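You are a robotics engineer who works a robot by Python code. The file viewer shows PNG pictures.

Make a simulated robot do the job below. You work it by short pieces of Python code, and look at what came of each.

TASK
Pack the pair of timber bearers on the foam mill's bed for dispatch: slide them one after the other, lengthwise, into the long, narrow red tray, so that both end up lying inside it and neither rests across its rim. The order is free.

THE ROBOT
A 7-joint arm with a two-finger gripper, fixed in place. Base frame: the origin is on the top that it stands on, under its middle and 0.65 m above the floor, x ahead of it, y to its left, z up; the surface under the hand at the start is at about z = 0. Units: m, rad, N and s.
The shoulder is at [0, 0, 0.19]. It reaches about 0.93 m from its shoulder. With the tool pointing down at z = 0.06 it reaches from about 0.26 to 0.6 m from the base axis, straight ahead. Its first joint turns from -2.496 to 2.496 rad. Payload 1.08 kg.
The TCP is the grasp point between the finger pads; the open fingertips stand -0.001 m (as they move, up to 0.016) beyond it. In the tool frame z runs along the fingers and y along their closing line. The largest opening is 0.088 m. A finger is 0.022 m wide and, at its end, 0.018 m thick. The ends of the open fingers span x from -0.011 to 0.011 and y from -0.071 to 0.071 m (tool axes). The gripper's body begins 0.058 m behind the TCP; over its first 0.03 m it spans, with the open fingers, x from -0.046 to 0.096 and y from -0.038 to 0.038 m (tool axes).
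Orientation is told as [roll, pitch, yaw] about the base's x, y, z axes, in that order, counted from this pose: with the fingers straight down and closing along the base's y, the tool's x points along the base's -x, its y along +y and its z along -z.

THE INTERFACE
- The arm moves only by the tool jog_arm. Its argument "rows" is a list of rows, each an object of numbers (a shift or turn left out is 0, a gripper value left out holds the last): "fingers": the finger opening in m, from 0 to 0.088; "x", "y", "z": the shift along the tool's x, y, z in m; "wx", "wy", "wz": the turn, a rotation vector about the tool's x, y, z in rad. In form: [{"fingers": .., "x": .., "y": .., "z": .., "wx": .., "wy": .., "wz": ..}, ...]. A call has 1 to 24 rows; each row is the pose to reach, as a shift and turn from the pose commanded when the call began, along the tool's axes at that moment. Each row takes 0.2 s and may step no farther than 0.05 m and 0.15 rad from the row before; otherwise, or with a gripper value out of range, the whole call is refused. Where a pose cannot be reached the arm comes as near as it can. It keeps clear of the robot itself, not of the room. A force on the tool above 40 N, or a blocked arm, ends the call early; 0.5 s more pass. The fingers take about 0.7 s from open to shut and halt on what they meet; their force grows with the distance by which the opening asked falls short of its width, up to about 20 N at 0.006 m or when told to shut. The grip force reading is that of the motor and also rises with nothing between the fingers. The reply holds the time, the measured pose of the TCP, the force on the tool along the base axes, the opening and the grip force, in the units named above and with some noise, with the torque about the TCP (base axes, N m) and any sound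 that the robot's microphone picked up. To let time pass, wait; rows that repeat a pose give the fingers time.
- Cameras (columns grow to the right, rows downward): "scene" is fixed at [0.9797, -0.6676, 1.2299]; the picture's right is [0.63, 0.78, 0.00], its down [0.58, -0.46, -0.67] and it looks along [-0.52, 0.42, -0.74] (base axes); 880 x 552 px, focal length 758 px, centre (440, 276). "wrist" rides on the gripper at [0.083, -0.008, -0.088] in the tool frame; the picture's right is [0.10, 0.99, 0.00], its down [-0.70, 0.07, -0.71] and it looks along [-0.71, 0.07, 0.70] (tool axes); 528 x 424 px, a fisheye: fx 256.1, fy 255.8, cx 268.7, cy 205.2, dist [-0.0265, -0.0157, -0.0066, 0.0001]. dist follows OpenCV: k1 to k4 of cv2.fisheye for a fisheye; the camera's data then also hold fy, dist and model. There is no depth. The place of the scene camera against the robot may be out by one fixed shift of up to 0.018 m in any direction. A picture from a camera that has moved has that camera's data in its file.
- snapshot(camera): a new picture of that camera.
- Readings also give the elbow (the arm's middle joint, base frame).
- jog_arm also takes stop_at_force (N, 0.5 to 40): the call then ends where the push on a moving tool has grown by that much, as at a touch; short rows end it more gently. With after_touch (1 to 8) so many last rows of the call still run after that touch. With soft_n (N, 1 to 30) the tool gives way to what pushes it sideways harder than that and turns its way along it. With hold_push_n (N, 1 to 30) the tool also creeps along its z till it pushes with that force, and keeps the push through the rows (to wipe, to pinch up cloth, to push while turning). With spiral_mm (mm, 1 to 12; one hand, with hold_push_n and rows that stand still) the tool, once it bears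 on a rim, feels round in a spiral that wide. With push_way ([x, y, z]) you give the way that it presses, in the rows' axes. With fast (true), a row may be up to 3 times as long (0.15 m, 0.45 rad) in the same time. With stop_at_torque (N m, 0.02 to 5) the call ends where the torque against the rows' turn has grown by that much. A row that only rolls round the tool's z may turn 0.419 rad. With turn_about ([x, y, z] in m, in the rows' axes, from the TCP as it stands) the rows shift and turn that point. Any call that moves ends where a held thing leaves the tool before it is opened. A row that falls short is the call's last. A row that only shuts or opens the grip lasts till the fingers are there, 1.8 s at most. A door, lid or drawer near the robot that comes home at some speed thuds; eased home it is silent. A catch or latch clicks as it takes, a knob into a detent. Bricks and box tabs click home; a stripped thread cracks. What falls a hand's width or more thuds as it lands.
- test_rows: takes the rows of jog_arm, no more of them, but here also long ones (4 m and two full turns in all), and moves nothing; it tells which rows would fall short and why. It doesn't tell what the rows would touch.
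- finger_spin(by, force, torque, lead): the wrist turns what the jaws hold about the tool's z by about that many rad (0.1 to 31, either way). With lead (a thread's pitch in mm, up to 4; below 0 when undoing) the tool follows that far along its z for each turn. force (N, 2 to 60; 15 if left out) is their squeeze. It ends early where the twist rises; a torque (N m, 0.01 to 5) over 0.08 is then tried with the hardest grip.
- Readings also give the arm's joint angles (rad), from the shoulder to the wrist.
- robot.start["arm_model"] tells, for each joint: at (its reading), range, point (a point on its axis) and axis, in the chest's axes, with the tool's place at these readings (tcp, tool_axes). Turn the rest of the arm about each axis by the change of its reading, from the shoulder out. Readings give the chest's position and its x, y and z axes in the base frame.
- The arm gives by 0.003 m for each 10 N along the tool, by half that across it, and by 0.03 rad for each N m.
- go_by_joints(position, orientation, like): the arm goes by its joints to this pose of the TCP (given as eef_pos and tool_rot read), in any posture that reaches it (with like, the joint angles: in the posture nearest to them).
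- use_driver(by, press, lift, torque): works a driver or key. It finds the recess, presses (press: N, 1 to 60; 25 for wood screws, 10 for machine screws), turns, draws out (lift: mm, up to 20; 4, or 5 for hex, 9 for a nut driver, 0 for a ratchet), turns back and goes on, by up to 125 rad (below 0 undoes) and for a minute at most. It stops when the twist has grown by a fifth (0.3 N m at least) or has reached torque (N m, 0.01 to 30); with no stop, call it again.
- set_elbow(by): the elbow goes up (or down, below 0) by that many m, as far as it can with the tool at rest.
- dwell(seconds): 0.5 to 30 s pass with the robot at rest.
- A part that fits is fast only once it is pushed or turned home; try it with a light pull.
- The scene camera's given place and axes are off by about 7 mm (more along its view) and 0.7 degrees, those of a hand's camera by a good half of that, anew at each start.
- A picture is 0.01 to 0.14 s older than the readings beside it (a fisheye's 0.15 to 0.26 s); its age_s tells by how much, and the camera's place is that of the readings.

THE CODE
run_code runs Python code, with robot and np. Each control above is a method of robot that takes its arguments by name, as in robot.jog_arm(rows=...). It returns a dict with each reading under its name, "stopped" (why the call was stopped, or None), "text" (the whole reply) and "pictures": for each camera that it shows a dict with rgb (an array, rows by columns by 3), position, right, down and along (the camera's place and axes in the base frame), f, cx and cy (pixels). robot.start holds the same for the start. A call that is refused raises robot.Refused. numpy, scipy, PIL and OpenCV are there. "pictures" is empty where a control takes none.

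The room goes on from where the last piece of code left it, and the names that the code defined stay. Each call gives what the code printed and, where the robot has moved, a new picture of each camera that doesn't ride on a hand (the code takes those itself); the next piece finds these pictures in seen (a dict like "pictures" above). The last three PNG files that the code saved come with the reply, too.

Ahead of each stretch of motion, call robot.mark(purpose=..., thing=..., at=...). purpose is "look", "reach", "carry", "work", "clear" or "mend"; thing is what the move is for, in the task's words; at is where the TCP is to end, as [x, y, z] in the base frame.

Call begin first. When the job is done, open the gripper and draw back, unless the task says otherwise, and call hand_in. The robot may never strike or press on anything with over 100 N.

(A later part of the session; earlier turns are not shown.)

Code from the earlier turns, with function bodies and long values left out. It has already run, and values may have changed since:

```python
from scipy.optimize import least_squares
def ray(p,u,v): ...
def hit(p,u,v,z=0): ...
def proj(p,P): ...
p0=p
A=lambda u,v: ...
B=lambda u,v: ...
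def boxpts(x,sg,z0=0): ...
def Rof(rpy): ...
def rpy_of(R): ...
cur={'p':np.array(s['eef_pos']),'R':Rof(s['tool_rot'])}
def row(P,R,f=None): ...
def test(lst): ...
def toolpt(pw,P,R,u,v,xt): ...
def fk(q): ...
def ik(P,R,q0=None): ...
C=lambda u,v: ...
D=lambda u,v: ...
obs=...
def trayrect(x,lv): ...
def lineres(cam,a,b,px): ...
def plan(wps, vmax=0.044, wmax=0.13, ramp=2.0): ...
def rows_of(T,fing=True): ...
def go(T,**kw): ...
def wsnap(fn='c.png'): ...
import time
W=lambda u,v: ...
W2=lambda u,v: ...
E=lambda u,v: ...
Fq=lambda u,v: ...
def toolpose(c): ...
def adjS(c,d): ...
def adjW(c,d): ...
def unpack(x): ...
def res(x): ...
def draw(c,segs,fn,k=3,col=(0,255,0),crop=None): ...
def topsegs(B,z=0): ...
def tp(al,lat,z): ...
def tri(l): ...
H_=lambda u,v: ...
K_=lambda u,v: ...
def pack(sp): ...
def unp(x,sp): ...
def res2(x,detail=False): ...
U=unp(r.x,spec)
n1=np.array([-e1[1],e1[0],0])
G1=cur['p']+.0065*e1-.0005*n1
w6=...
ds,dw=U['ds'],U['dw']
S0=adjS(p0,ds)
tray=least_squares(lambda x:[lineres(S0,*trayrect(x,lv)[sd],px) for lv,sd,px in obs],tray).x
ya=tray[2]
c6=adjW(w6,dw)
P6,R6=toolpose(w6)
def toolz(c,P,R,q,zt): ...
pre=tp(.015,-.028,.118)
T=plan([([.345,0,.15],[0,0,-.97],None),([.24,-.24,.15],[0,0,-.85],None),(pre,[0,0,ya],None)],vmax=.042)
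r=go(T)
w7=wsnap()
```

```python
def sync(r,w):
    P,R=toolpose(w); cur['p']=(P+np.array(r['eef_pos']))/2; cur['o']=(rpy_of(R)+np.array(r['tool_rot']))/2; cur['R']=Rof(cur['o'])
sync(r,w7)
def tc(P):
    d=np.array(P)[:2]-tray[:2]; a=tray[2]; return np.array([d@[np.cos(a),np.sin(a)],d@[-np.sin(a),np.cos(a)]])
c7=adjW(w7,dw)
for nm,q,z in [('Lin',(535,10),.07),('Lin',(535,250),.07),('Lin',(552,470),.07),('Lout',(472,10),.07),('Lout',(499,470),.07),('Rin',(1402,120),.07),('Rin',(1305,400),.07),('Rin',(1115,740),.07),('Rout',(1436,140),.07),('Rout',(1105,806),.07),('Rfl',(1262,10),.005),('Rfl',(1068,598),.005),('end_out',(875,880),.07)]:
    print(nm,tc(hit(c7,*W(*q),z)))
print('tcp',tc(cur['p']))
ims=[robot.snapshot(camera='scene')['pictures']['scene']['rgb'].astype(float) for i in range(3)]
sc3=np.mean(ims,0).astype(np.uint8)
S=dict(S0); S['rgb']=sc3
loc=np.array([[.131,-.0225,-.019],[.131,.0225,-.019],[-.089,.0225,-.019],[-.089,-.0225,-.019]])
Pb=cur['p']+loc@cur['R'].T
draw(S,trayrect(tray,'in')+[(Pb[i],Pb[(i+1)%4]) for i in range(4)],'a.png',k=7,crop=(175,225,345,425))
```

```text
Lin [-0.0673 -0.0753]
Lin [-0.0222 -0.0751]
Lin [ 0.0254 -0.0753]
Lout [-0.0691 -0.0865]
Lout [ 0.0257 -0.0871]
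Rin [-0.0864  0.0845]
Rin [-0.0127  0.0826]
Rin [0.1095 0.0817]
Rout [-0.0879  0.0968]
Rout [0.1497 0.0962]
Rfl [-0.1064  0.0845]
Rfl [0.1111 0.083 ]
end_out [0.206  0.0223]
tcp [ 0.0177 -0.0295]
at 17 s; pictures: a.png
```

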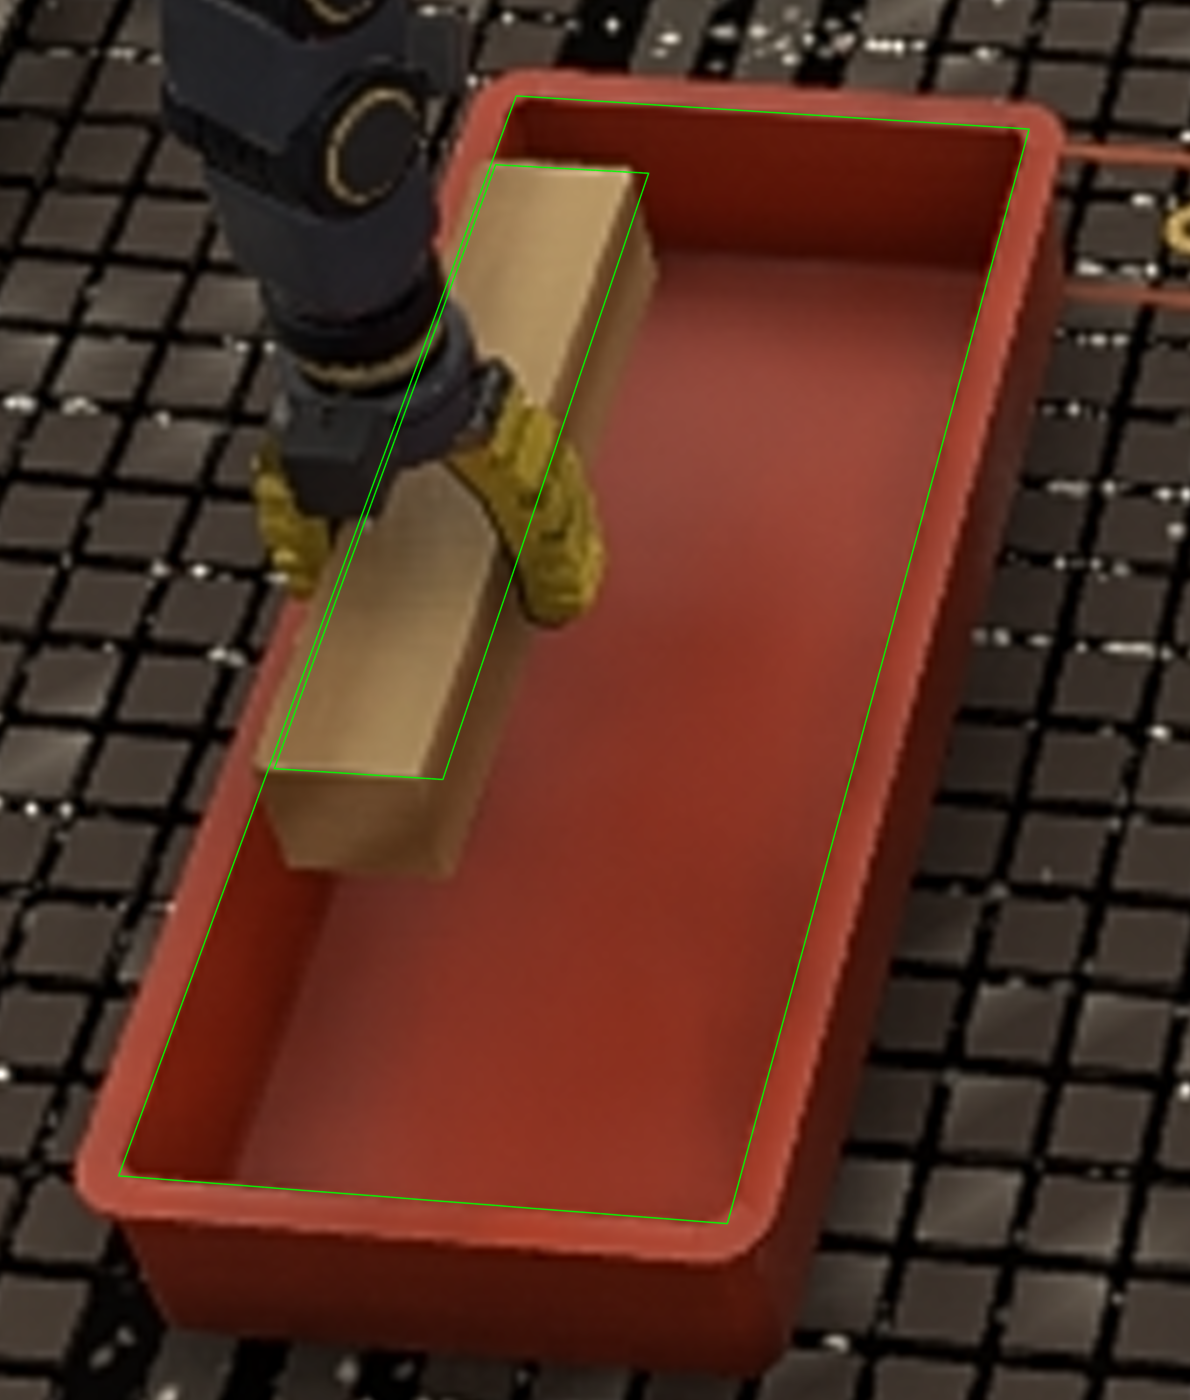

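```python
end=tp(-.050,-.0235,.025)
T=plan([(tp(-.006,-.0235,.088),[.006,.003,ya],None),(tp(-.047,-.0235,.043),[.006,.004,ya],None),(end,[.006,.004,ya],None)],vmax=.012)
robot.mark(purpose='carry',thing='first timber bearer',at=tp(-.050,-.0235,.03).tolist())
r=go(T,stop_at_force=3.5)
w8=wsnap(); sync(r,w8); print(tc(cur['p']),cur['p'],cur['o'])
```

```text
time_s: 21.9
eef_pos: [-0.0357, -0.3277, 0.0307]
tool_rot: [0.004, 0.004, -0.771]
wrist_force: [-0.1, 0.3, -1.3]
ft_torque: [-0.04, -0.04, -0.02]
gripper_width: 0.0449
grip_force: 19.2
joint angles: [1.663, 0.29, 0.042, 0.545, -0.52, 0.038, -0.44]
elbow: [-0.0421, -0.3129, 0.4257]
joints allow a turn about the tool's z of: [4.887, -3.142]
chest position: [-0.0008, 0.0004, 0.2754]
chest axes: [[1.0, 0.0, 0.0], [0.0, 1.0, 0.0], [0.0, 0.0, 1.0]]
stops so far: 1, the hardest at 43 N
stopped in row 11: the force on the tool changed by as much as was asked; the commanded pose now lies on the row's line, as far along as the tool got
[-0.0495 -0.023 ] [-0.0358 -0.3285  0.0309] [ 0.0034  0.0048 -0.7713]
at 22 s; pictures: scene, c.png
```

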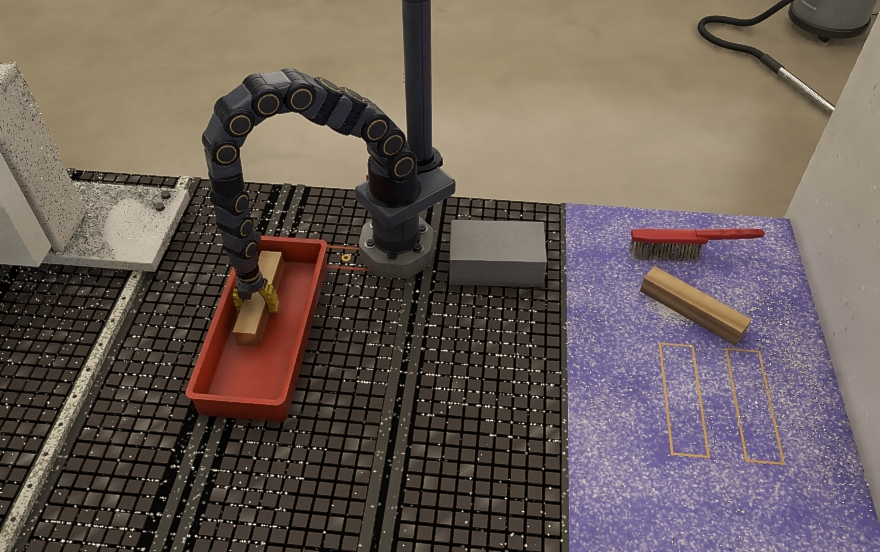

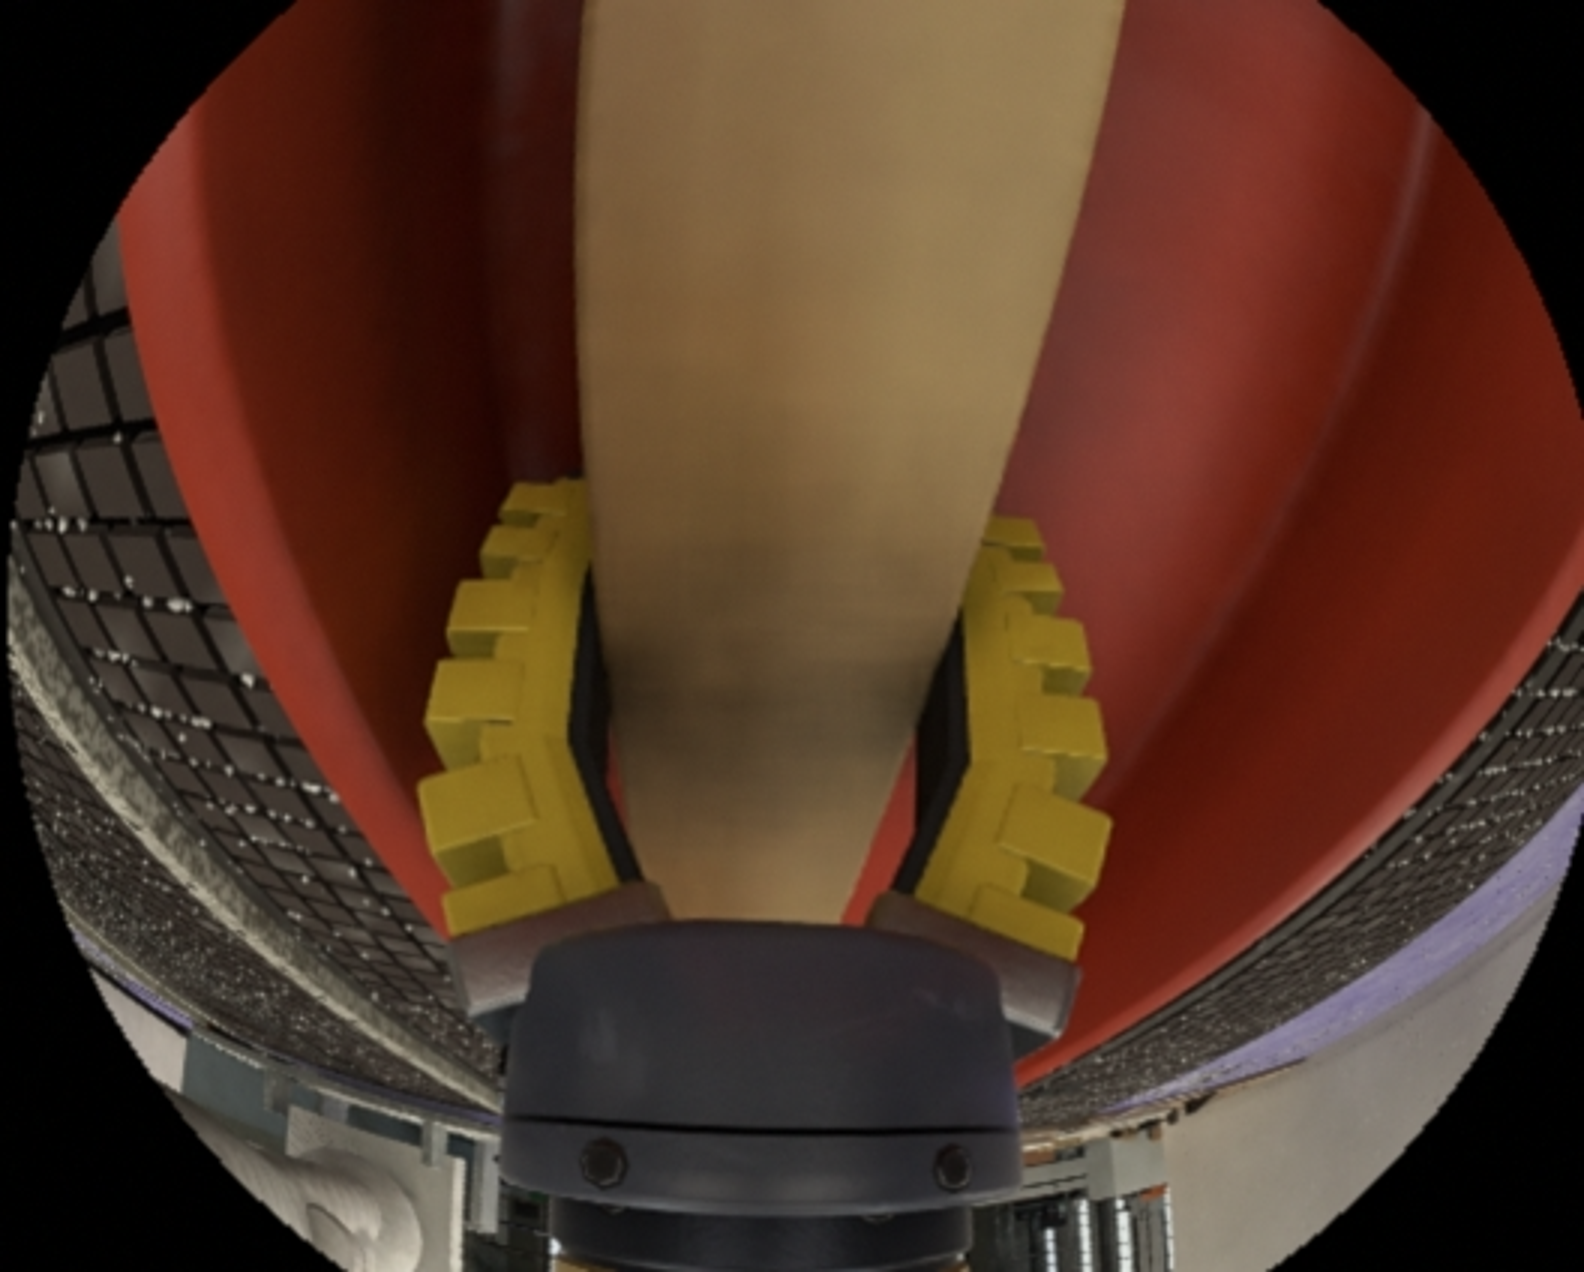

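```python
up=tp(-.035,-.0225,.11)
robot.mark(purpose='clear',thing='first timber bearer',at=up.tolist())
r=robot.jog_arm(rows=[{'fingers':0.052}]); cur['f']=.052; print(r['gripper_width'],r['grip_force'],r['wrist_force'])
if r['gripper_width']>.048 and r['grip_force']<8:
    r=go(plan([(tp(-.047,-.023,.07),[0,0,ya],None),(up,[0,0,ya],None)],vmax=.028))
w9=wsnap(); sync(r,w9); print(cur['p'],cur['o'])
```

```text
0.0541 3.0 [0.2, 0.0, -1.0]
time_s: 24.1
eef_pos: [-0.0262, -0.3365, 0.1099]
tool_rot: [0.002, 0.002, -0.771]
wrist_force: [0.7, -0.2, 0.0]
ft_torque: [0.0, 0.03, -0.04]
gripper_width: 0.0541
grip_force: 3.6
joint angles: [1.604, 0.204, 0.119, 0.543, -0.529, 0.133, -0.478]
elbow: [-0.0464, -0.2771, 0.4965]
joints allow a turn about the tool's z of: [4.712, -2.967]
chest position: [-0.0008, 0.0004, 0.2754]
chest axes: [[1.0, 0.0, 0.0], [0.0, 1.0, 0.0], [0.0, 0.0, 1.0]]
stops so far: 1, the hardest at 43 N
[-0.0258 -0.337   0.1102] [ 0.0018  0.0022 -0.7713]
at 24 s; pictures: scene, c.png
```

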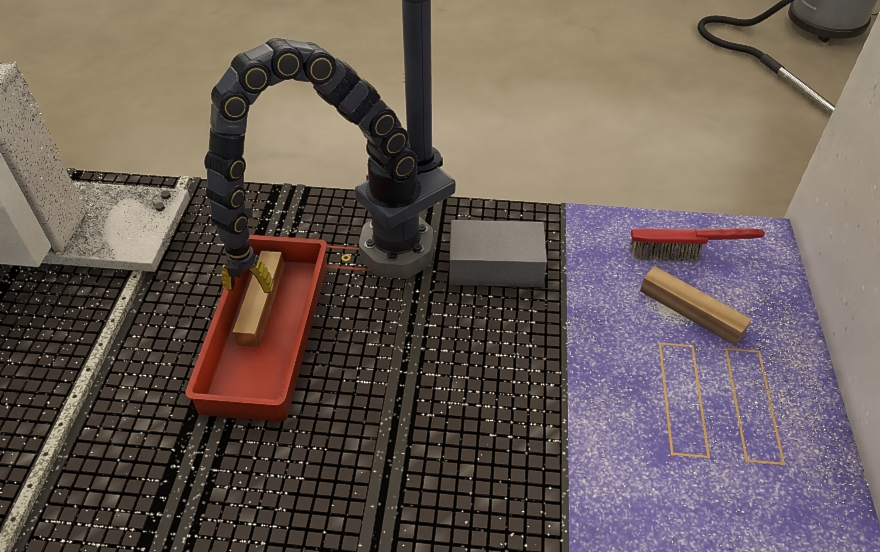

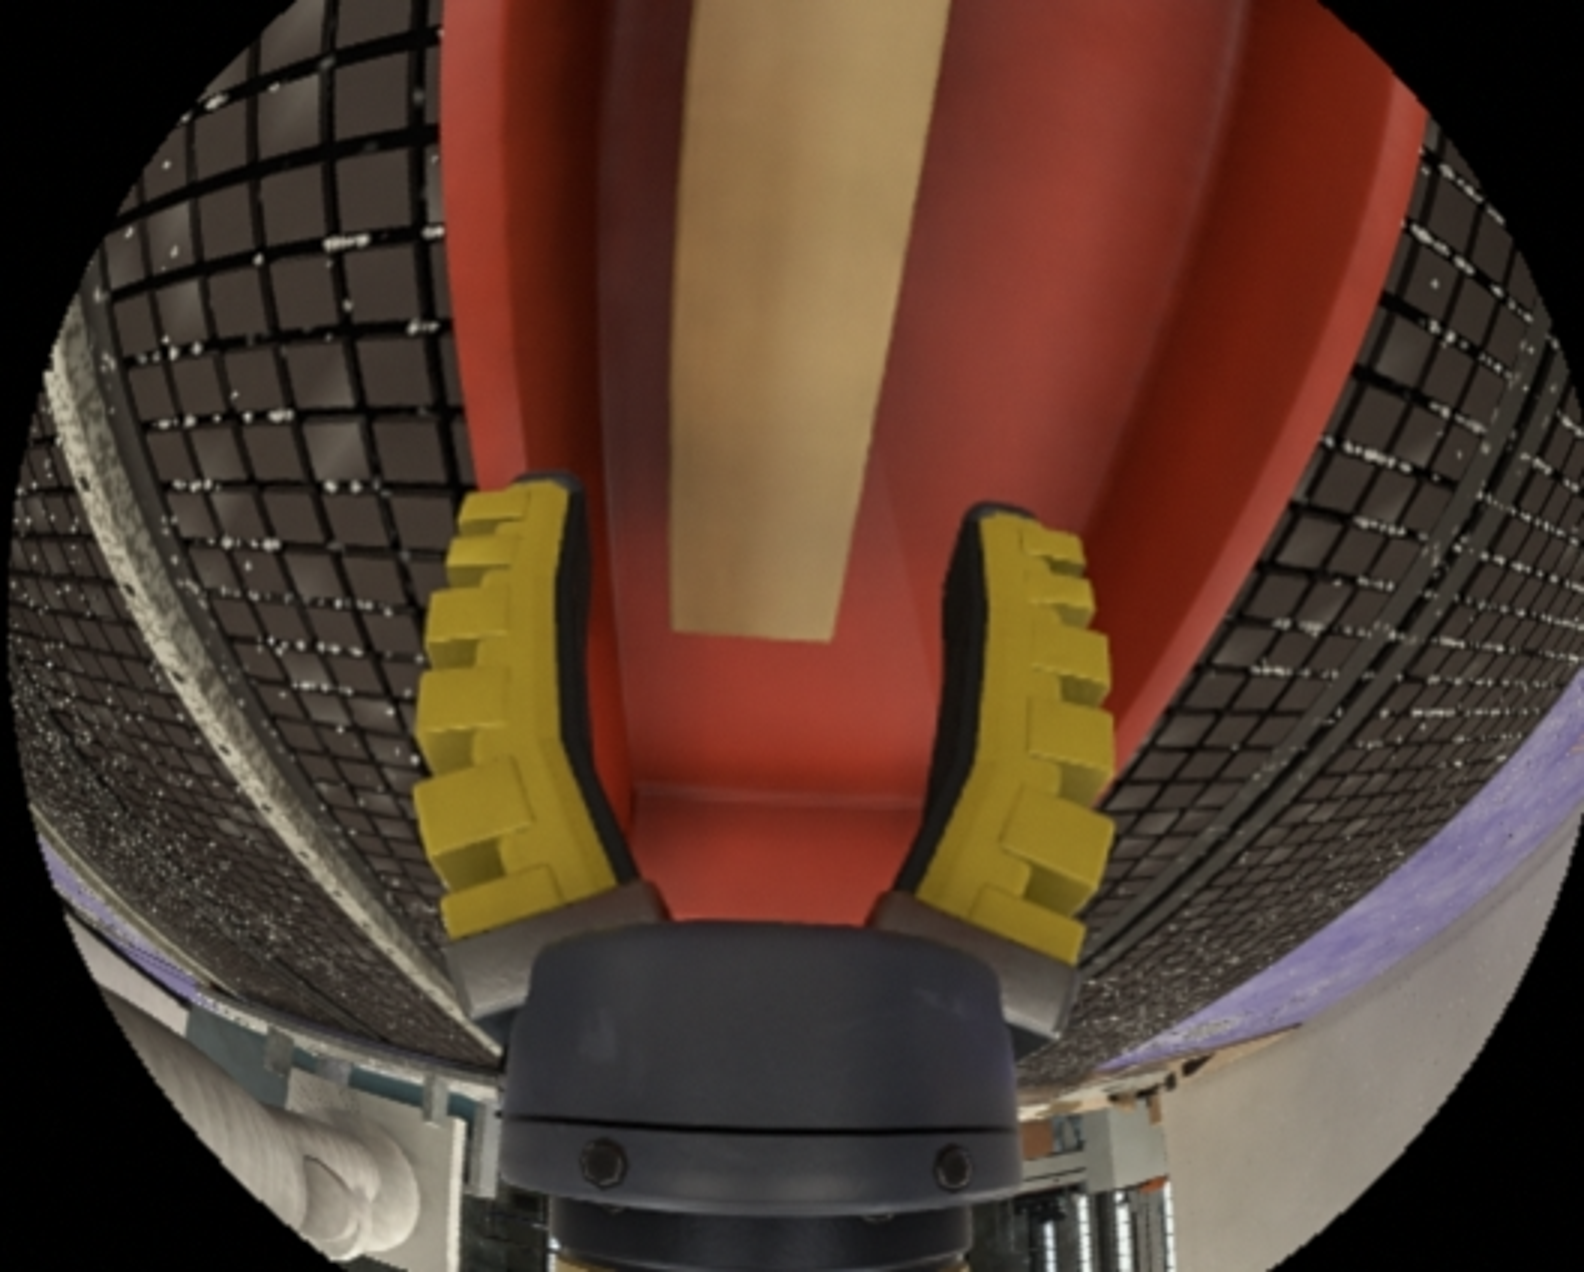

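```python
c9=adjW(w9,dw)
for nm,q,z in [('bL',(694,5),.049),('bLend',(672,631),.049),('bR',(950,5),.049),('bRend',(833,642),.049),('Lin',(503,10),.07),('Lin',(526,460),.07),('Rin',(1390,110),.07),('Rin',(1125,715),.07),('flend',(640,792),.005),('flend',(915,805),.005)]:
    print(nm,tc(hit(c9,*W(*q),z)))
pit=-.24; o2=np.array([0,pit,.172]); G2=np.array([.520,.370,.025])
pre2=G2-.09*Rof(o2)[:,2]; print(pre2)
T=plan([([.24,-.22,.16],[0,-.04,-.55],.06),([.43,.08,.165],[0,-.15,-.13],.072),(pre2,o2,.072)],vmax=.046)
t=robot.test_rows(rows=rows_of(T[:23])+[row(G2,Rof(o2))])['text']; print(len(T),t)
if len(T)<=24 and t.startswith('every'):
    robot.mark(purpose='reach',thing='second timber bearer',at=pre2.tolist())
    r=go(T); time.sleep(.3)
    w10=wsnap(); sync(r,w10); print(cur['p'],cur['o'])
    draw(adjW(w10,dw),topsegs(np.r_[U['B2'],.22,.045,.044]),'c.png')
```

```text
bL [-0.1204 -0.045 ]
bLend [ 0.0414 -0.0468]
bR [-0.1256  0.0007]
bRend [ 0.0417 -0.001 ]
Lin [-0.1215 -0.074 ]
Lin [-0.029 -0.074]
Rin [-0.1397  0.0884]
Rin [0.0438 0.0863]
flend [ 0.2026 -0.0729]
flend [0.2017 0.0614]
[0.4989 0.3663 0.1124]
23 every row is in reach
time_s: 29.2
eef_pos: [0.4948, 0.3692, 0.1094]
tool_rot: [-0.006, -0.236, 0.177]
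wrist_force: [-0.5, 0.5, -0.3]
ft_torque: [0.0, 0.01, -0.04]
gripper_width: 0.0723
grip_force: 2.0
joint angles: [-0.3, 0.483, -0.267, 0.063, -0.091, 0.414, 0.679]
elbow: [0.32, 0.2315, 0.3711]
joints allow a turn about the tool's z of: [2.618, -3.665]
chest position: [-0.0008, 0.0004, 0.2754]
chest axes: [[1.0, 0.0, 0.0], [0.0, 1.0, 0.0], [0.0, 0.0, 1.0]]
stops so far: 1, the hardest at 43 N
[0.4954 0.3696 0.1098] [-0.0054 -0.2368  0.1764]
at 29 s; pictures: scene, c.png
```

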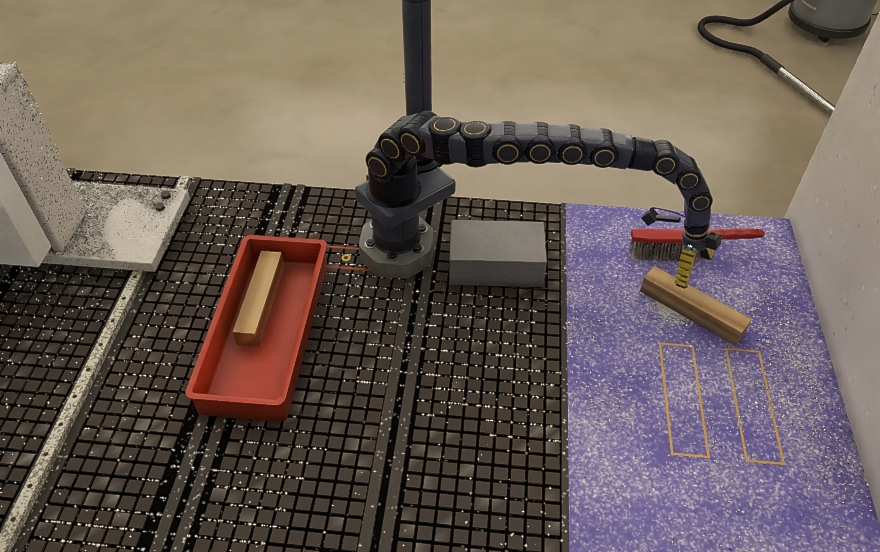

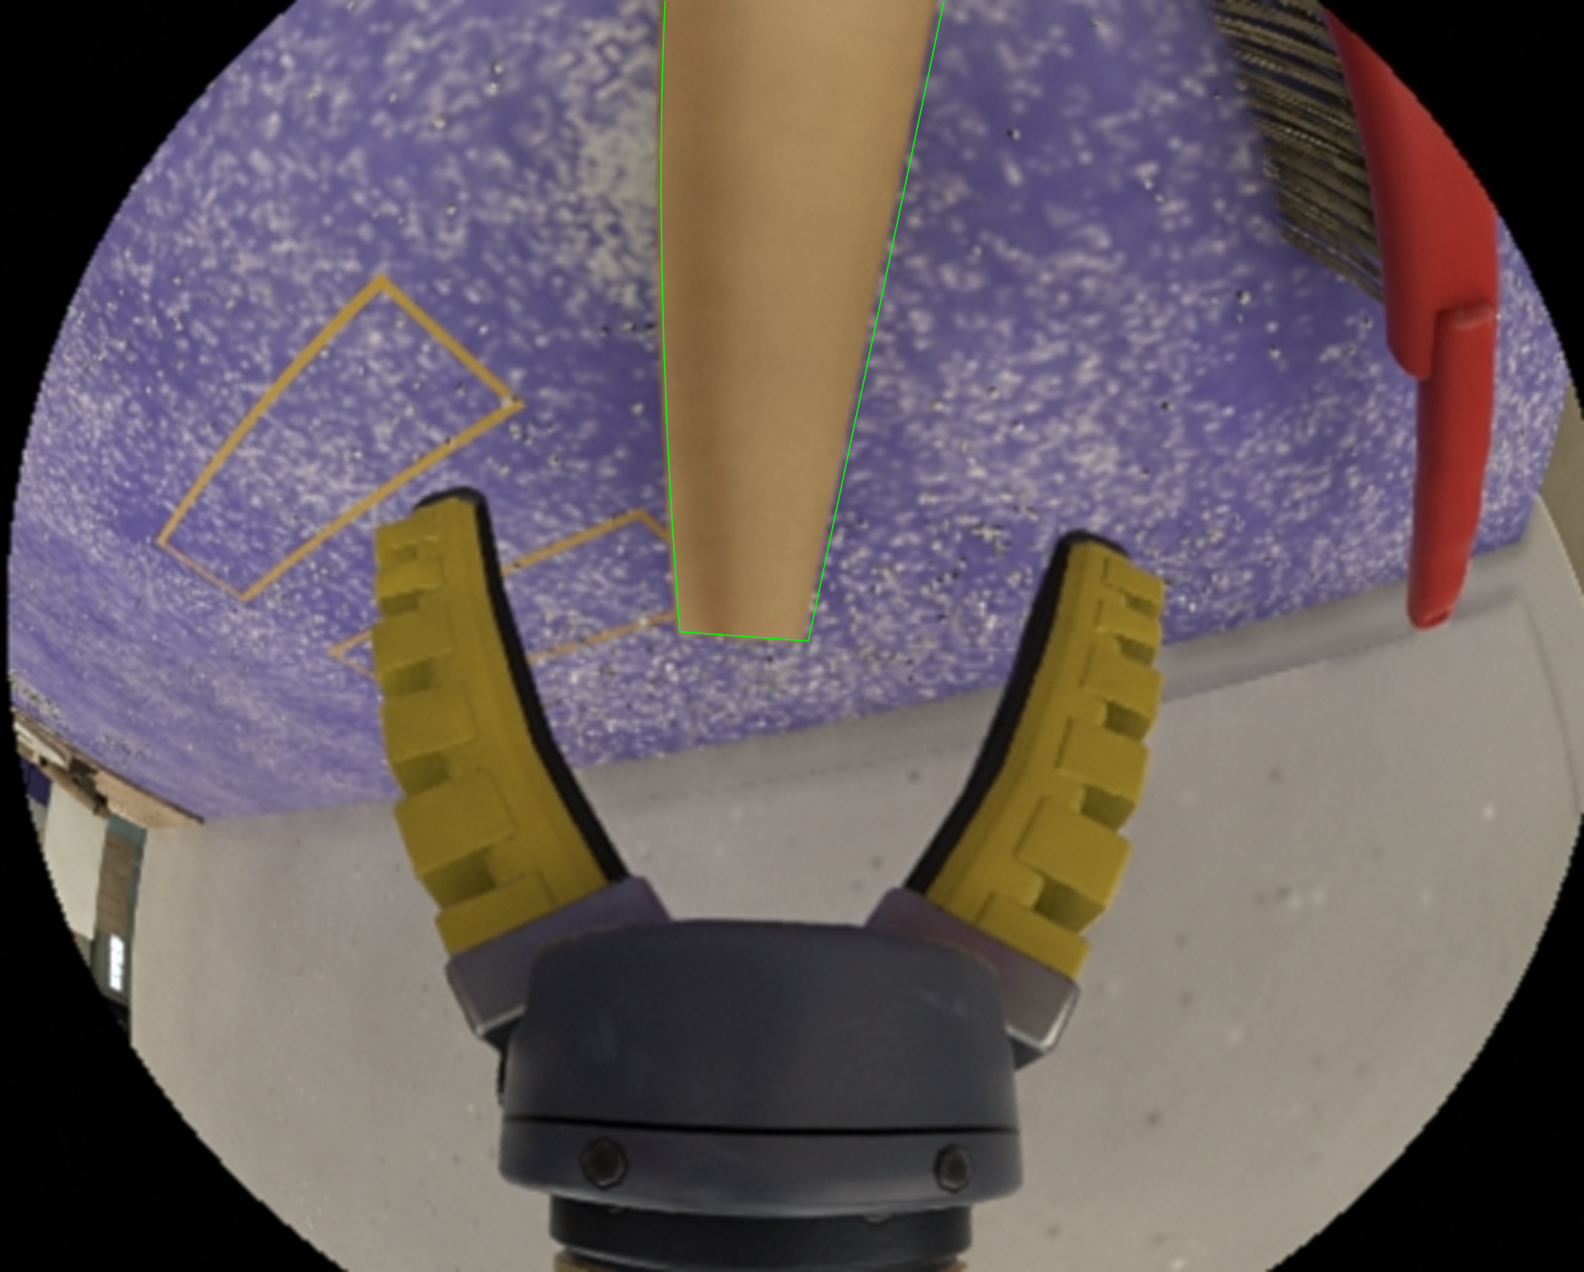

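```python
G2=np.array([.520,.3693,.025])
T=plan([(G2,o2,None)],vmax=.016)
t=robot.test_rows(rows=rows_of(T,False))['text']; print(t)
if t.startswith('every'):
    robot.mark(purpose='reach',thing='second timber bearer',at=G2.tolist())
    r=go(T,stop_at_force=6)
    w11=wsnap(); sync(r,w11); print(cur['p'],cur['o'])
```

```text
every row is in reach
time_s: 33.2
eef_pos: [0.5195, 0.3698, 0.0264]
tool_rot: [0.001, -0.241, 0.176]
wrist_force: [0.0, -0.1, 0.3]
ft_torque: [0.03, 0.0, -0.02]
gripper_width: 0.0723
grip_force: 1.9
joint angles: [-0.466, 0.59, -0.133, -0.016, -0.183, 0.414, 0.588]
elbow: [0.3354, 0.2391, 0.2817]
joints allow a turn about the tool's z of: [2.443, -3.491]
chest position: [-0.0008, 0.0004, 0.2754]
chest axes: [[1.0, 0.0, 0.0], [0.0, 1.0, 0.0], [0.0, 0.0, 1.0]]
stops so far: 1, the hardest at 43 N
[0.519  0.37   0.0267] [ 0.0017 -0.2424  0.1749]
at 33 s; pictures: scene, c.png
```

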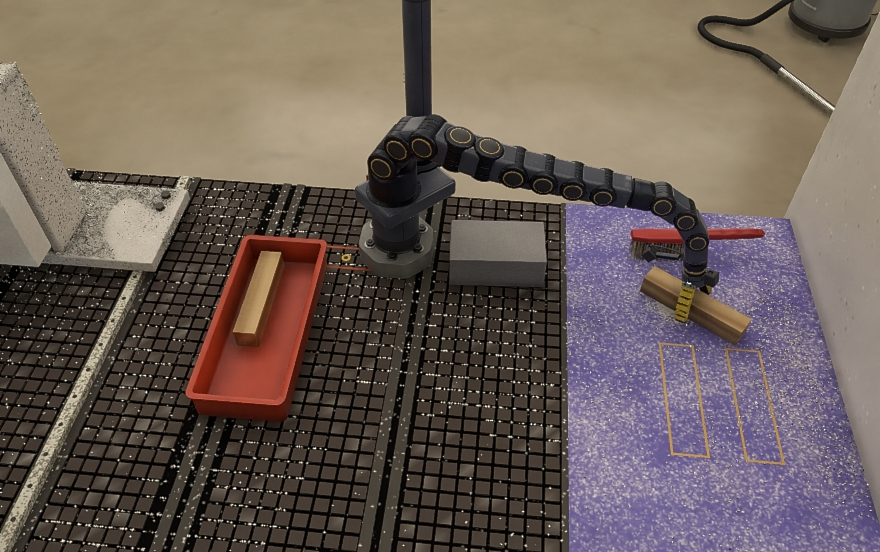

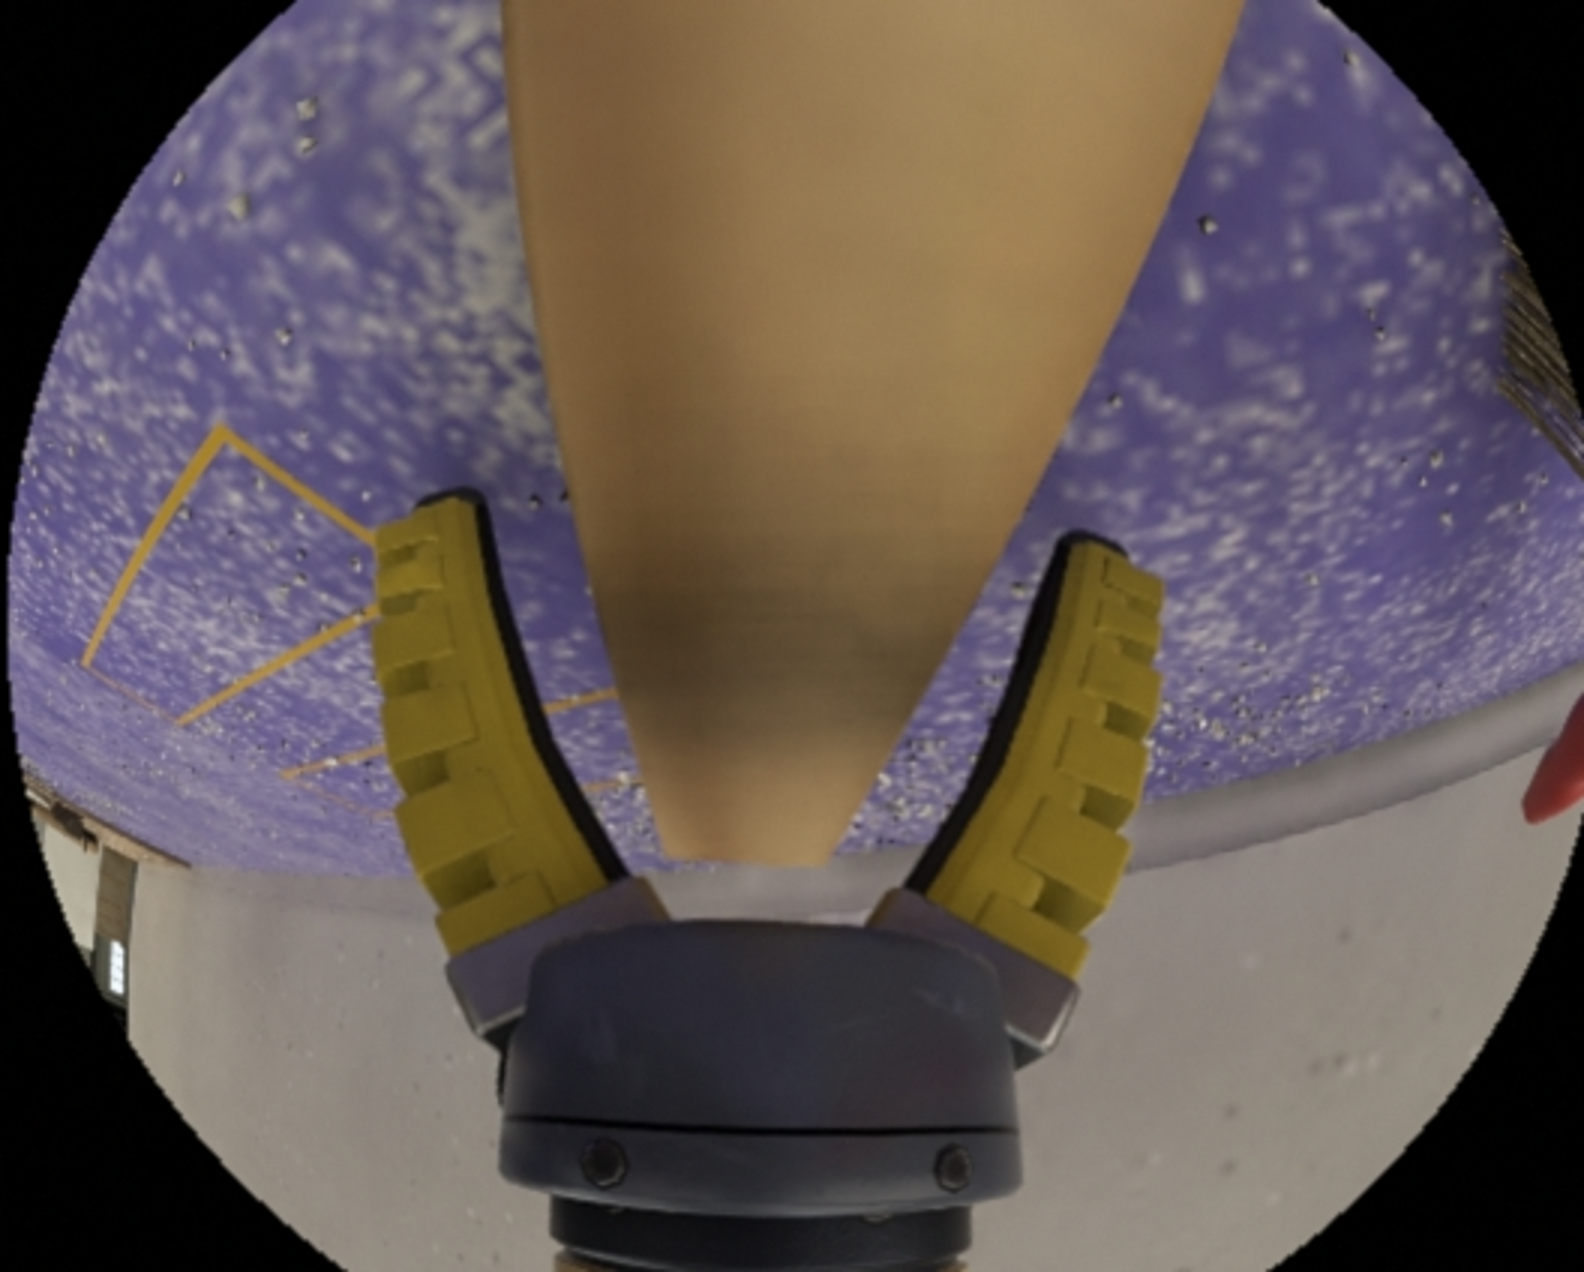

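```python
pre=tp(.028,.032,.12)
cur['f']=0.0
def carry(): return plan([([.507,.345,.09],[0,pit,.15],None),([.455,.15,.155],[0,pit,-.08],None),([.32,-.14,.155],[0,pit,-.48],None),(pre,[0,pit,ya],None)],vmax=.045)
T=carry(); t=robot.test_rows(rows=rows_of(T[-23:],False)+[row(tp(.073,.032,.028),Rof([0,pit,ya]))])['text']; print(len(T),t)
if len(T)<=24 and t.startswith('every'):
    r=robot.jog_arm(rows=[{'fingers':0.0}]); print(r['gripper_width'],r['grip_force'],r['wrist_force'],r['eef_pos'],r['tool_rot'])
    w12=wsnap('a.png')
    if .038<r['gripper_width']<.052:
        robot.mark(purpose='carry',thing='second timber bearer',at=pre.tolist())
        r=go(T); time.sleep(.3)
        w13=wsnap(); sync(r,w13); print(tc(cur['p']),cur['p'],cur['o'])
```

```text
23 every row is in reach
0.0451 18.4 [-0.6, -0.1, -1.3] [0.52, 0.3701, 0.0263] [0.003, -0.243, 0.176]
time_s: 39.7
eef_pos: [0.0605, -0.343, 0.1189]
tool_rot: [0.002, -0.239, -0.768]
wrist_force: [1.5, 1.0, -2.3]
ft_torque: [0.02, 0.01, 0.03]
gripper_width: 0.0451
grip_force: 19.0
joint angles: [1.48, 0.183, 0.14, 0.586, -0.581, 0.031, -0.302]
elbow: [-0.015, -0.2671, 0.4986]
joints allow a turn about the tool's z of: [5.061, -3.316]
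chest position: [-0.0008, 0.0004, 0.2754]
chest axes: [[1.0, 0.0, 0.0], [0.0, 1.0, 0.0], [0.0, 0.0, 1.0]]
stops so far: 1, the hardest at 43 N
[0.0302 0.0323] [ 0.0599 -0.3443  0.1189] [ 0.0025 -0.2393 -0.7691]
at 40 s; pictures: scene, a.png, c.png
```

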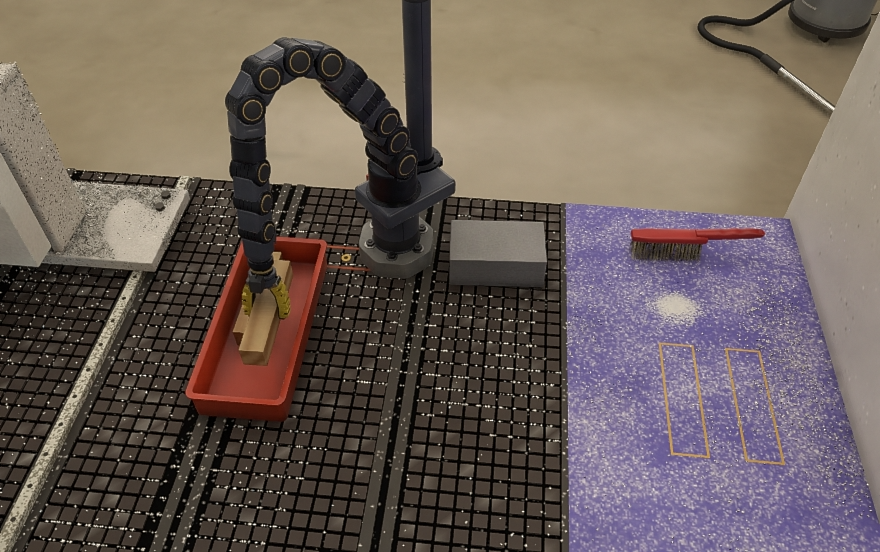

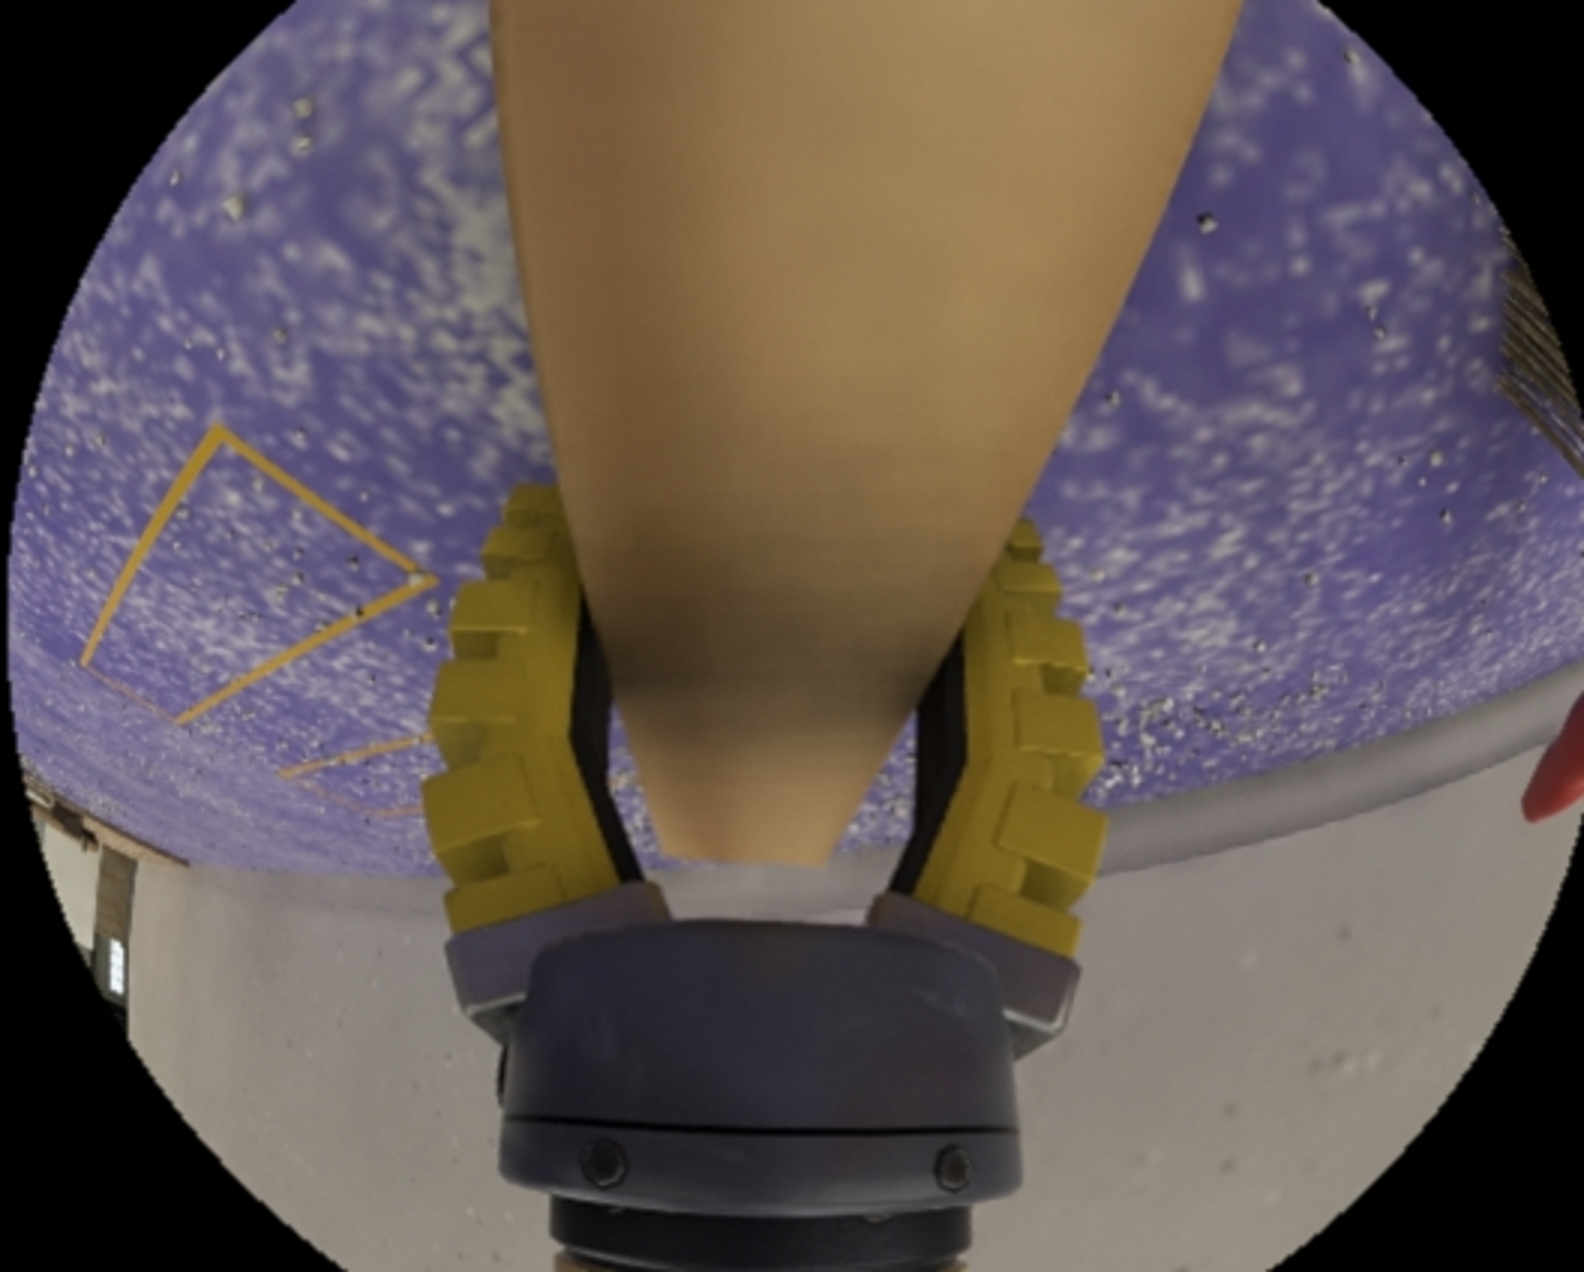

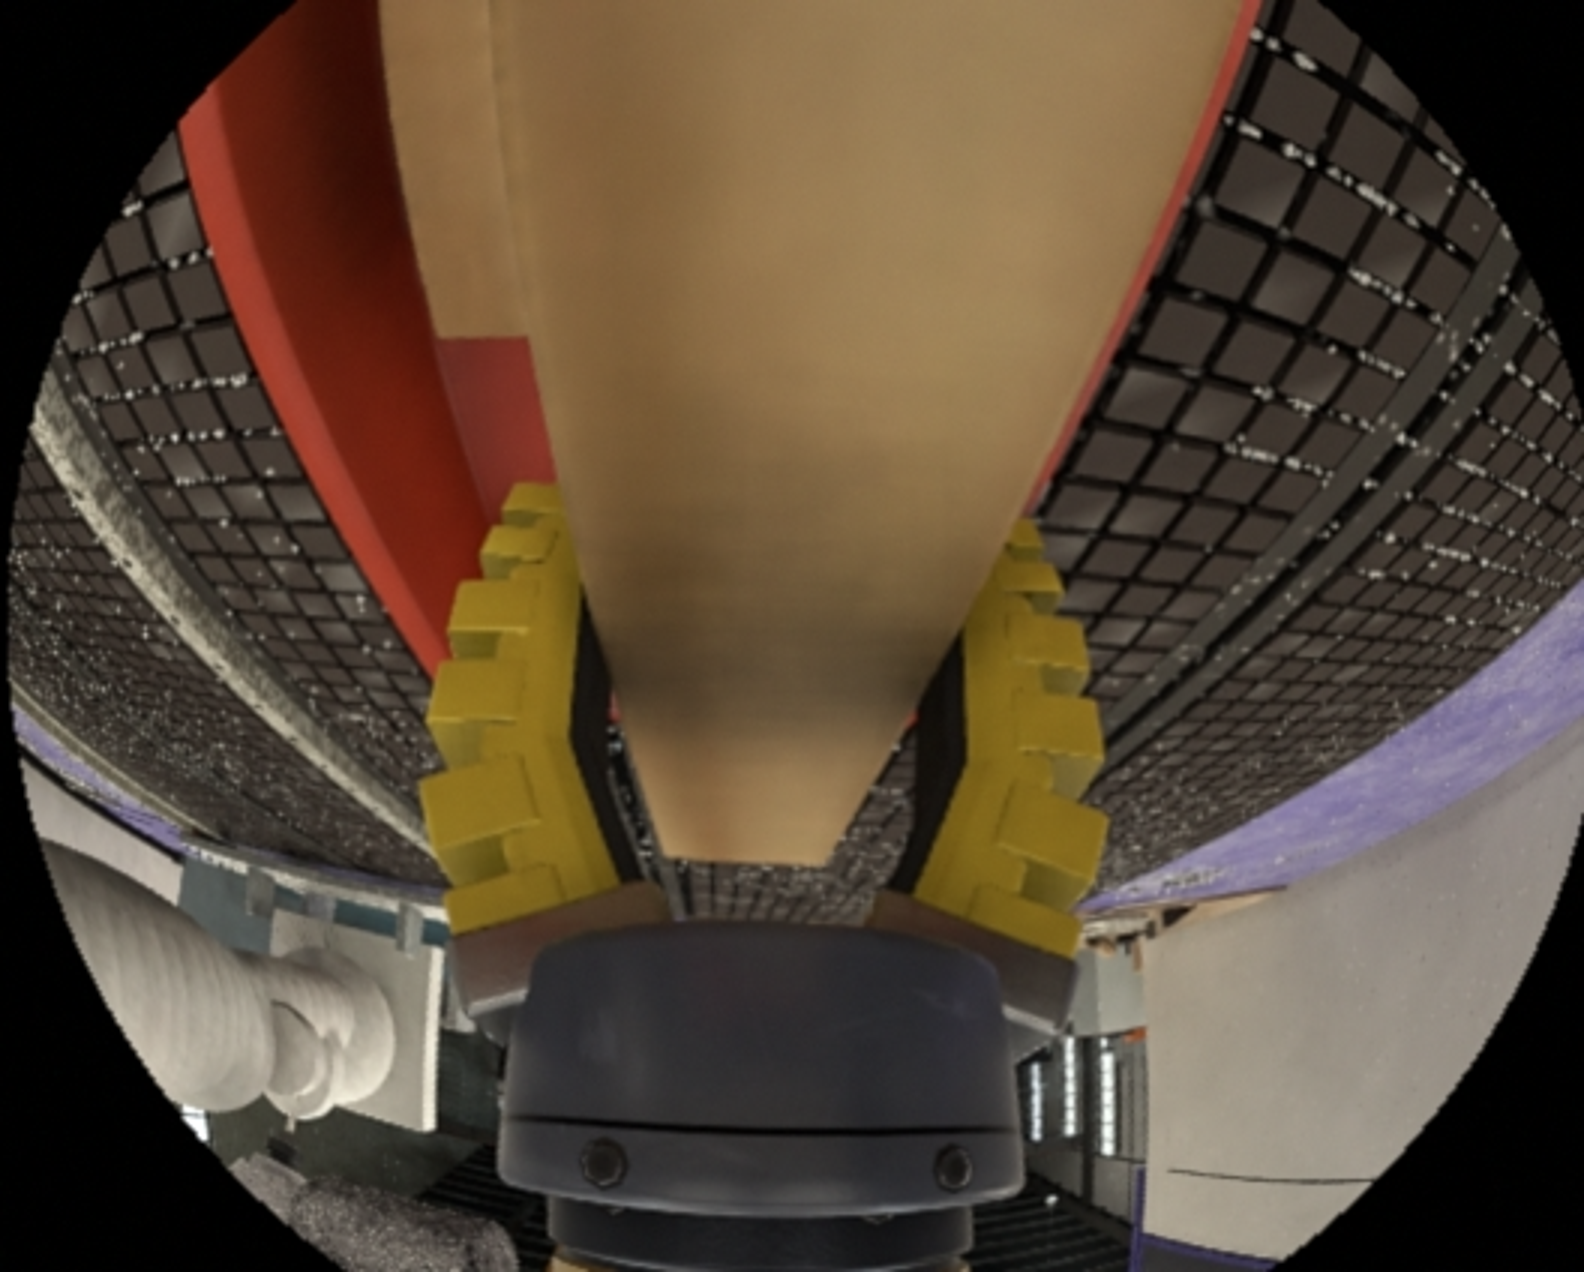

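```python
c13=adjW(w13,dw); P13,R13=toolpose(w13); print('tcp',tc(P13),P13)
zt=P13[2]+.0175
for nm,q,z in [('b1L',(380,5),.049),('b1Lend',(437,337),.049),('b1end',(527,336),.049),('Lin',(218,100),.07),('Lin',(440,620),.07),('Lout',(182,130),.07),('Lout',(430,675),.07),('Rout',(1262,5),.07),('Rout',(1040,497),.07),('b2L',(491,5),zt),('b2Lend',(664,857),zt),('b2R',(1241,5),zt),('b2Rend',(826,866),zt)]:
    print(nm,tc(hit(c13,*W(*q),z)))
ims=[robot.snapshot(camera='scene')['pictures']['scene']['rgb'].astype(float) for i in range(2)]
S=dict(S0); S['rgb']=np.mean(ims,0).astype(np.uint8)
a0,l0=tc(cur['p'])
Pb=[tp(a0+i*.11,l0+j*.0225-.005,zt) for i,j in((-1,-1),(-1,1),(1,1),(1,-1))]
draw(S,trayrect(tray,'in')+[(Pb[i],Pb[(i+1)%4]) for i in range(4)],'a.png',k=6,crop=(175,225,345,425))
```

```text
tcp [0.0306 0.0309] [ 0.0592 -0.3456  0.1188]
b1L [-0.048  -0.0502]
b1Lend [ 0.0392 -0.0514]
b1end [ 0.0396 -0.0281]
Lin [-0.0434 -0.0772]
Lin [ 0.1373 -0.0726]
Lout [-0.0403 -0.0892]
Lout [ 0.1803 -0.0916]
Rout [-0.0671  0.0953]
Rout [0.0593 0.0938]
b2L [-0.0591  0.0079]
b2Lend [0.148  0.0076]
b2R [-0.0671  0.0545]
b2Rend [0.1484 0.054 ]
at 40 s; pictures: a.png
```

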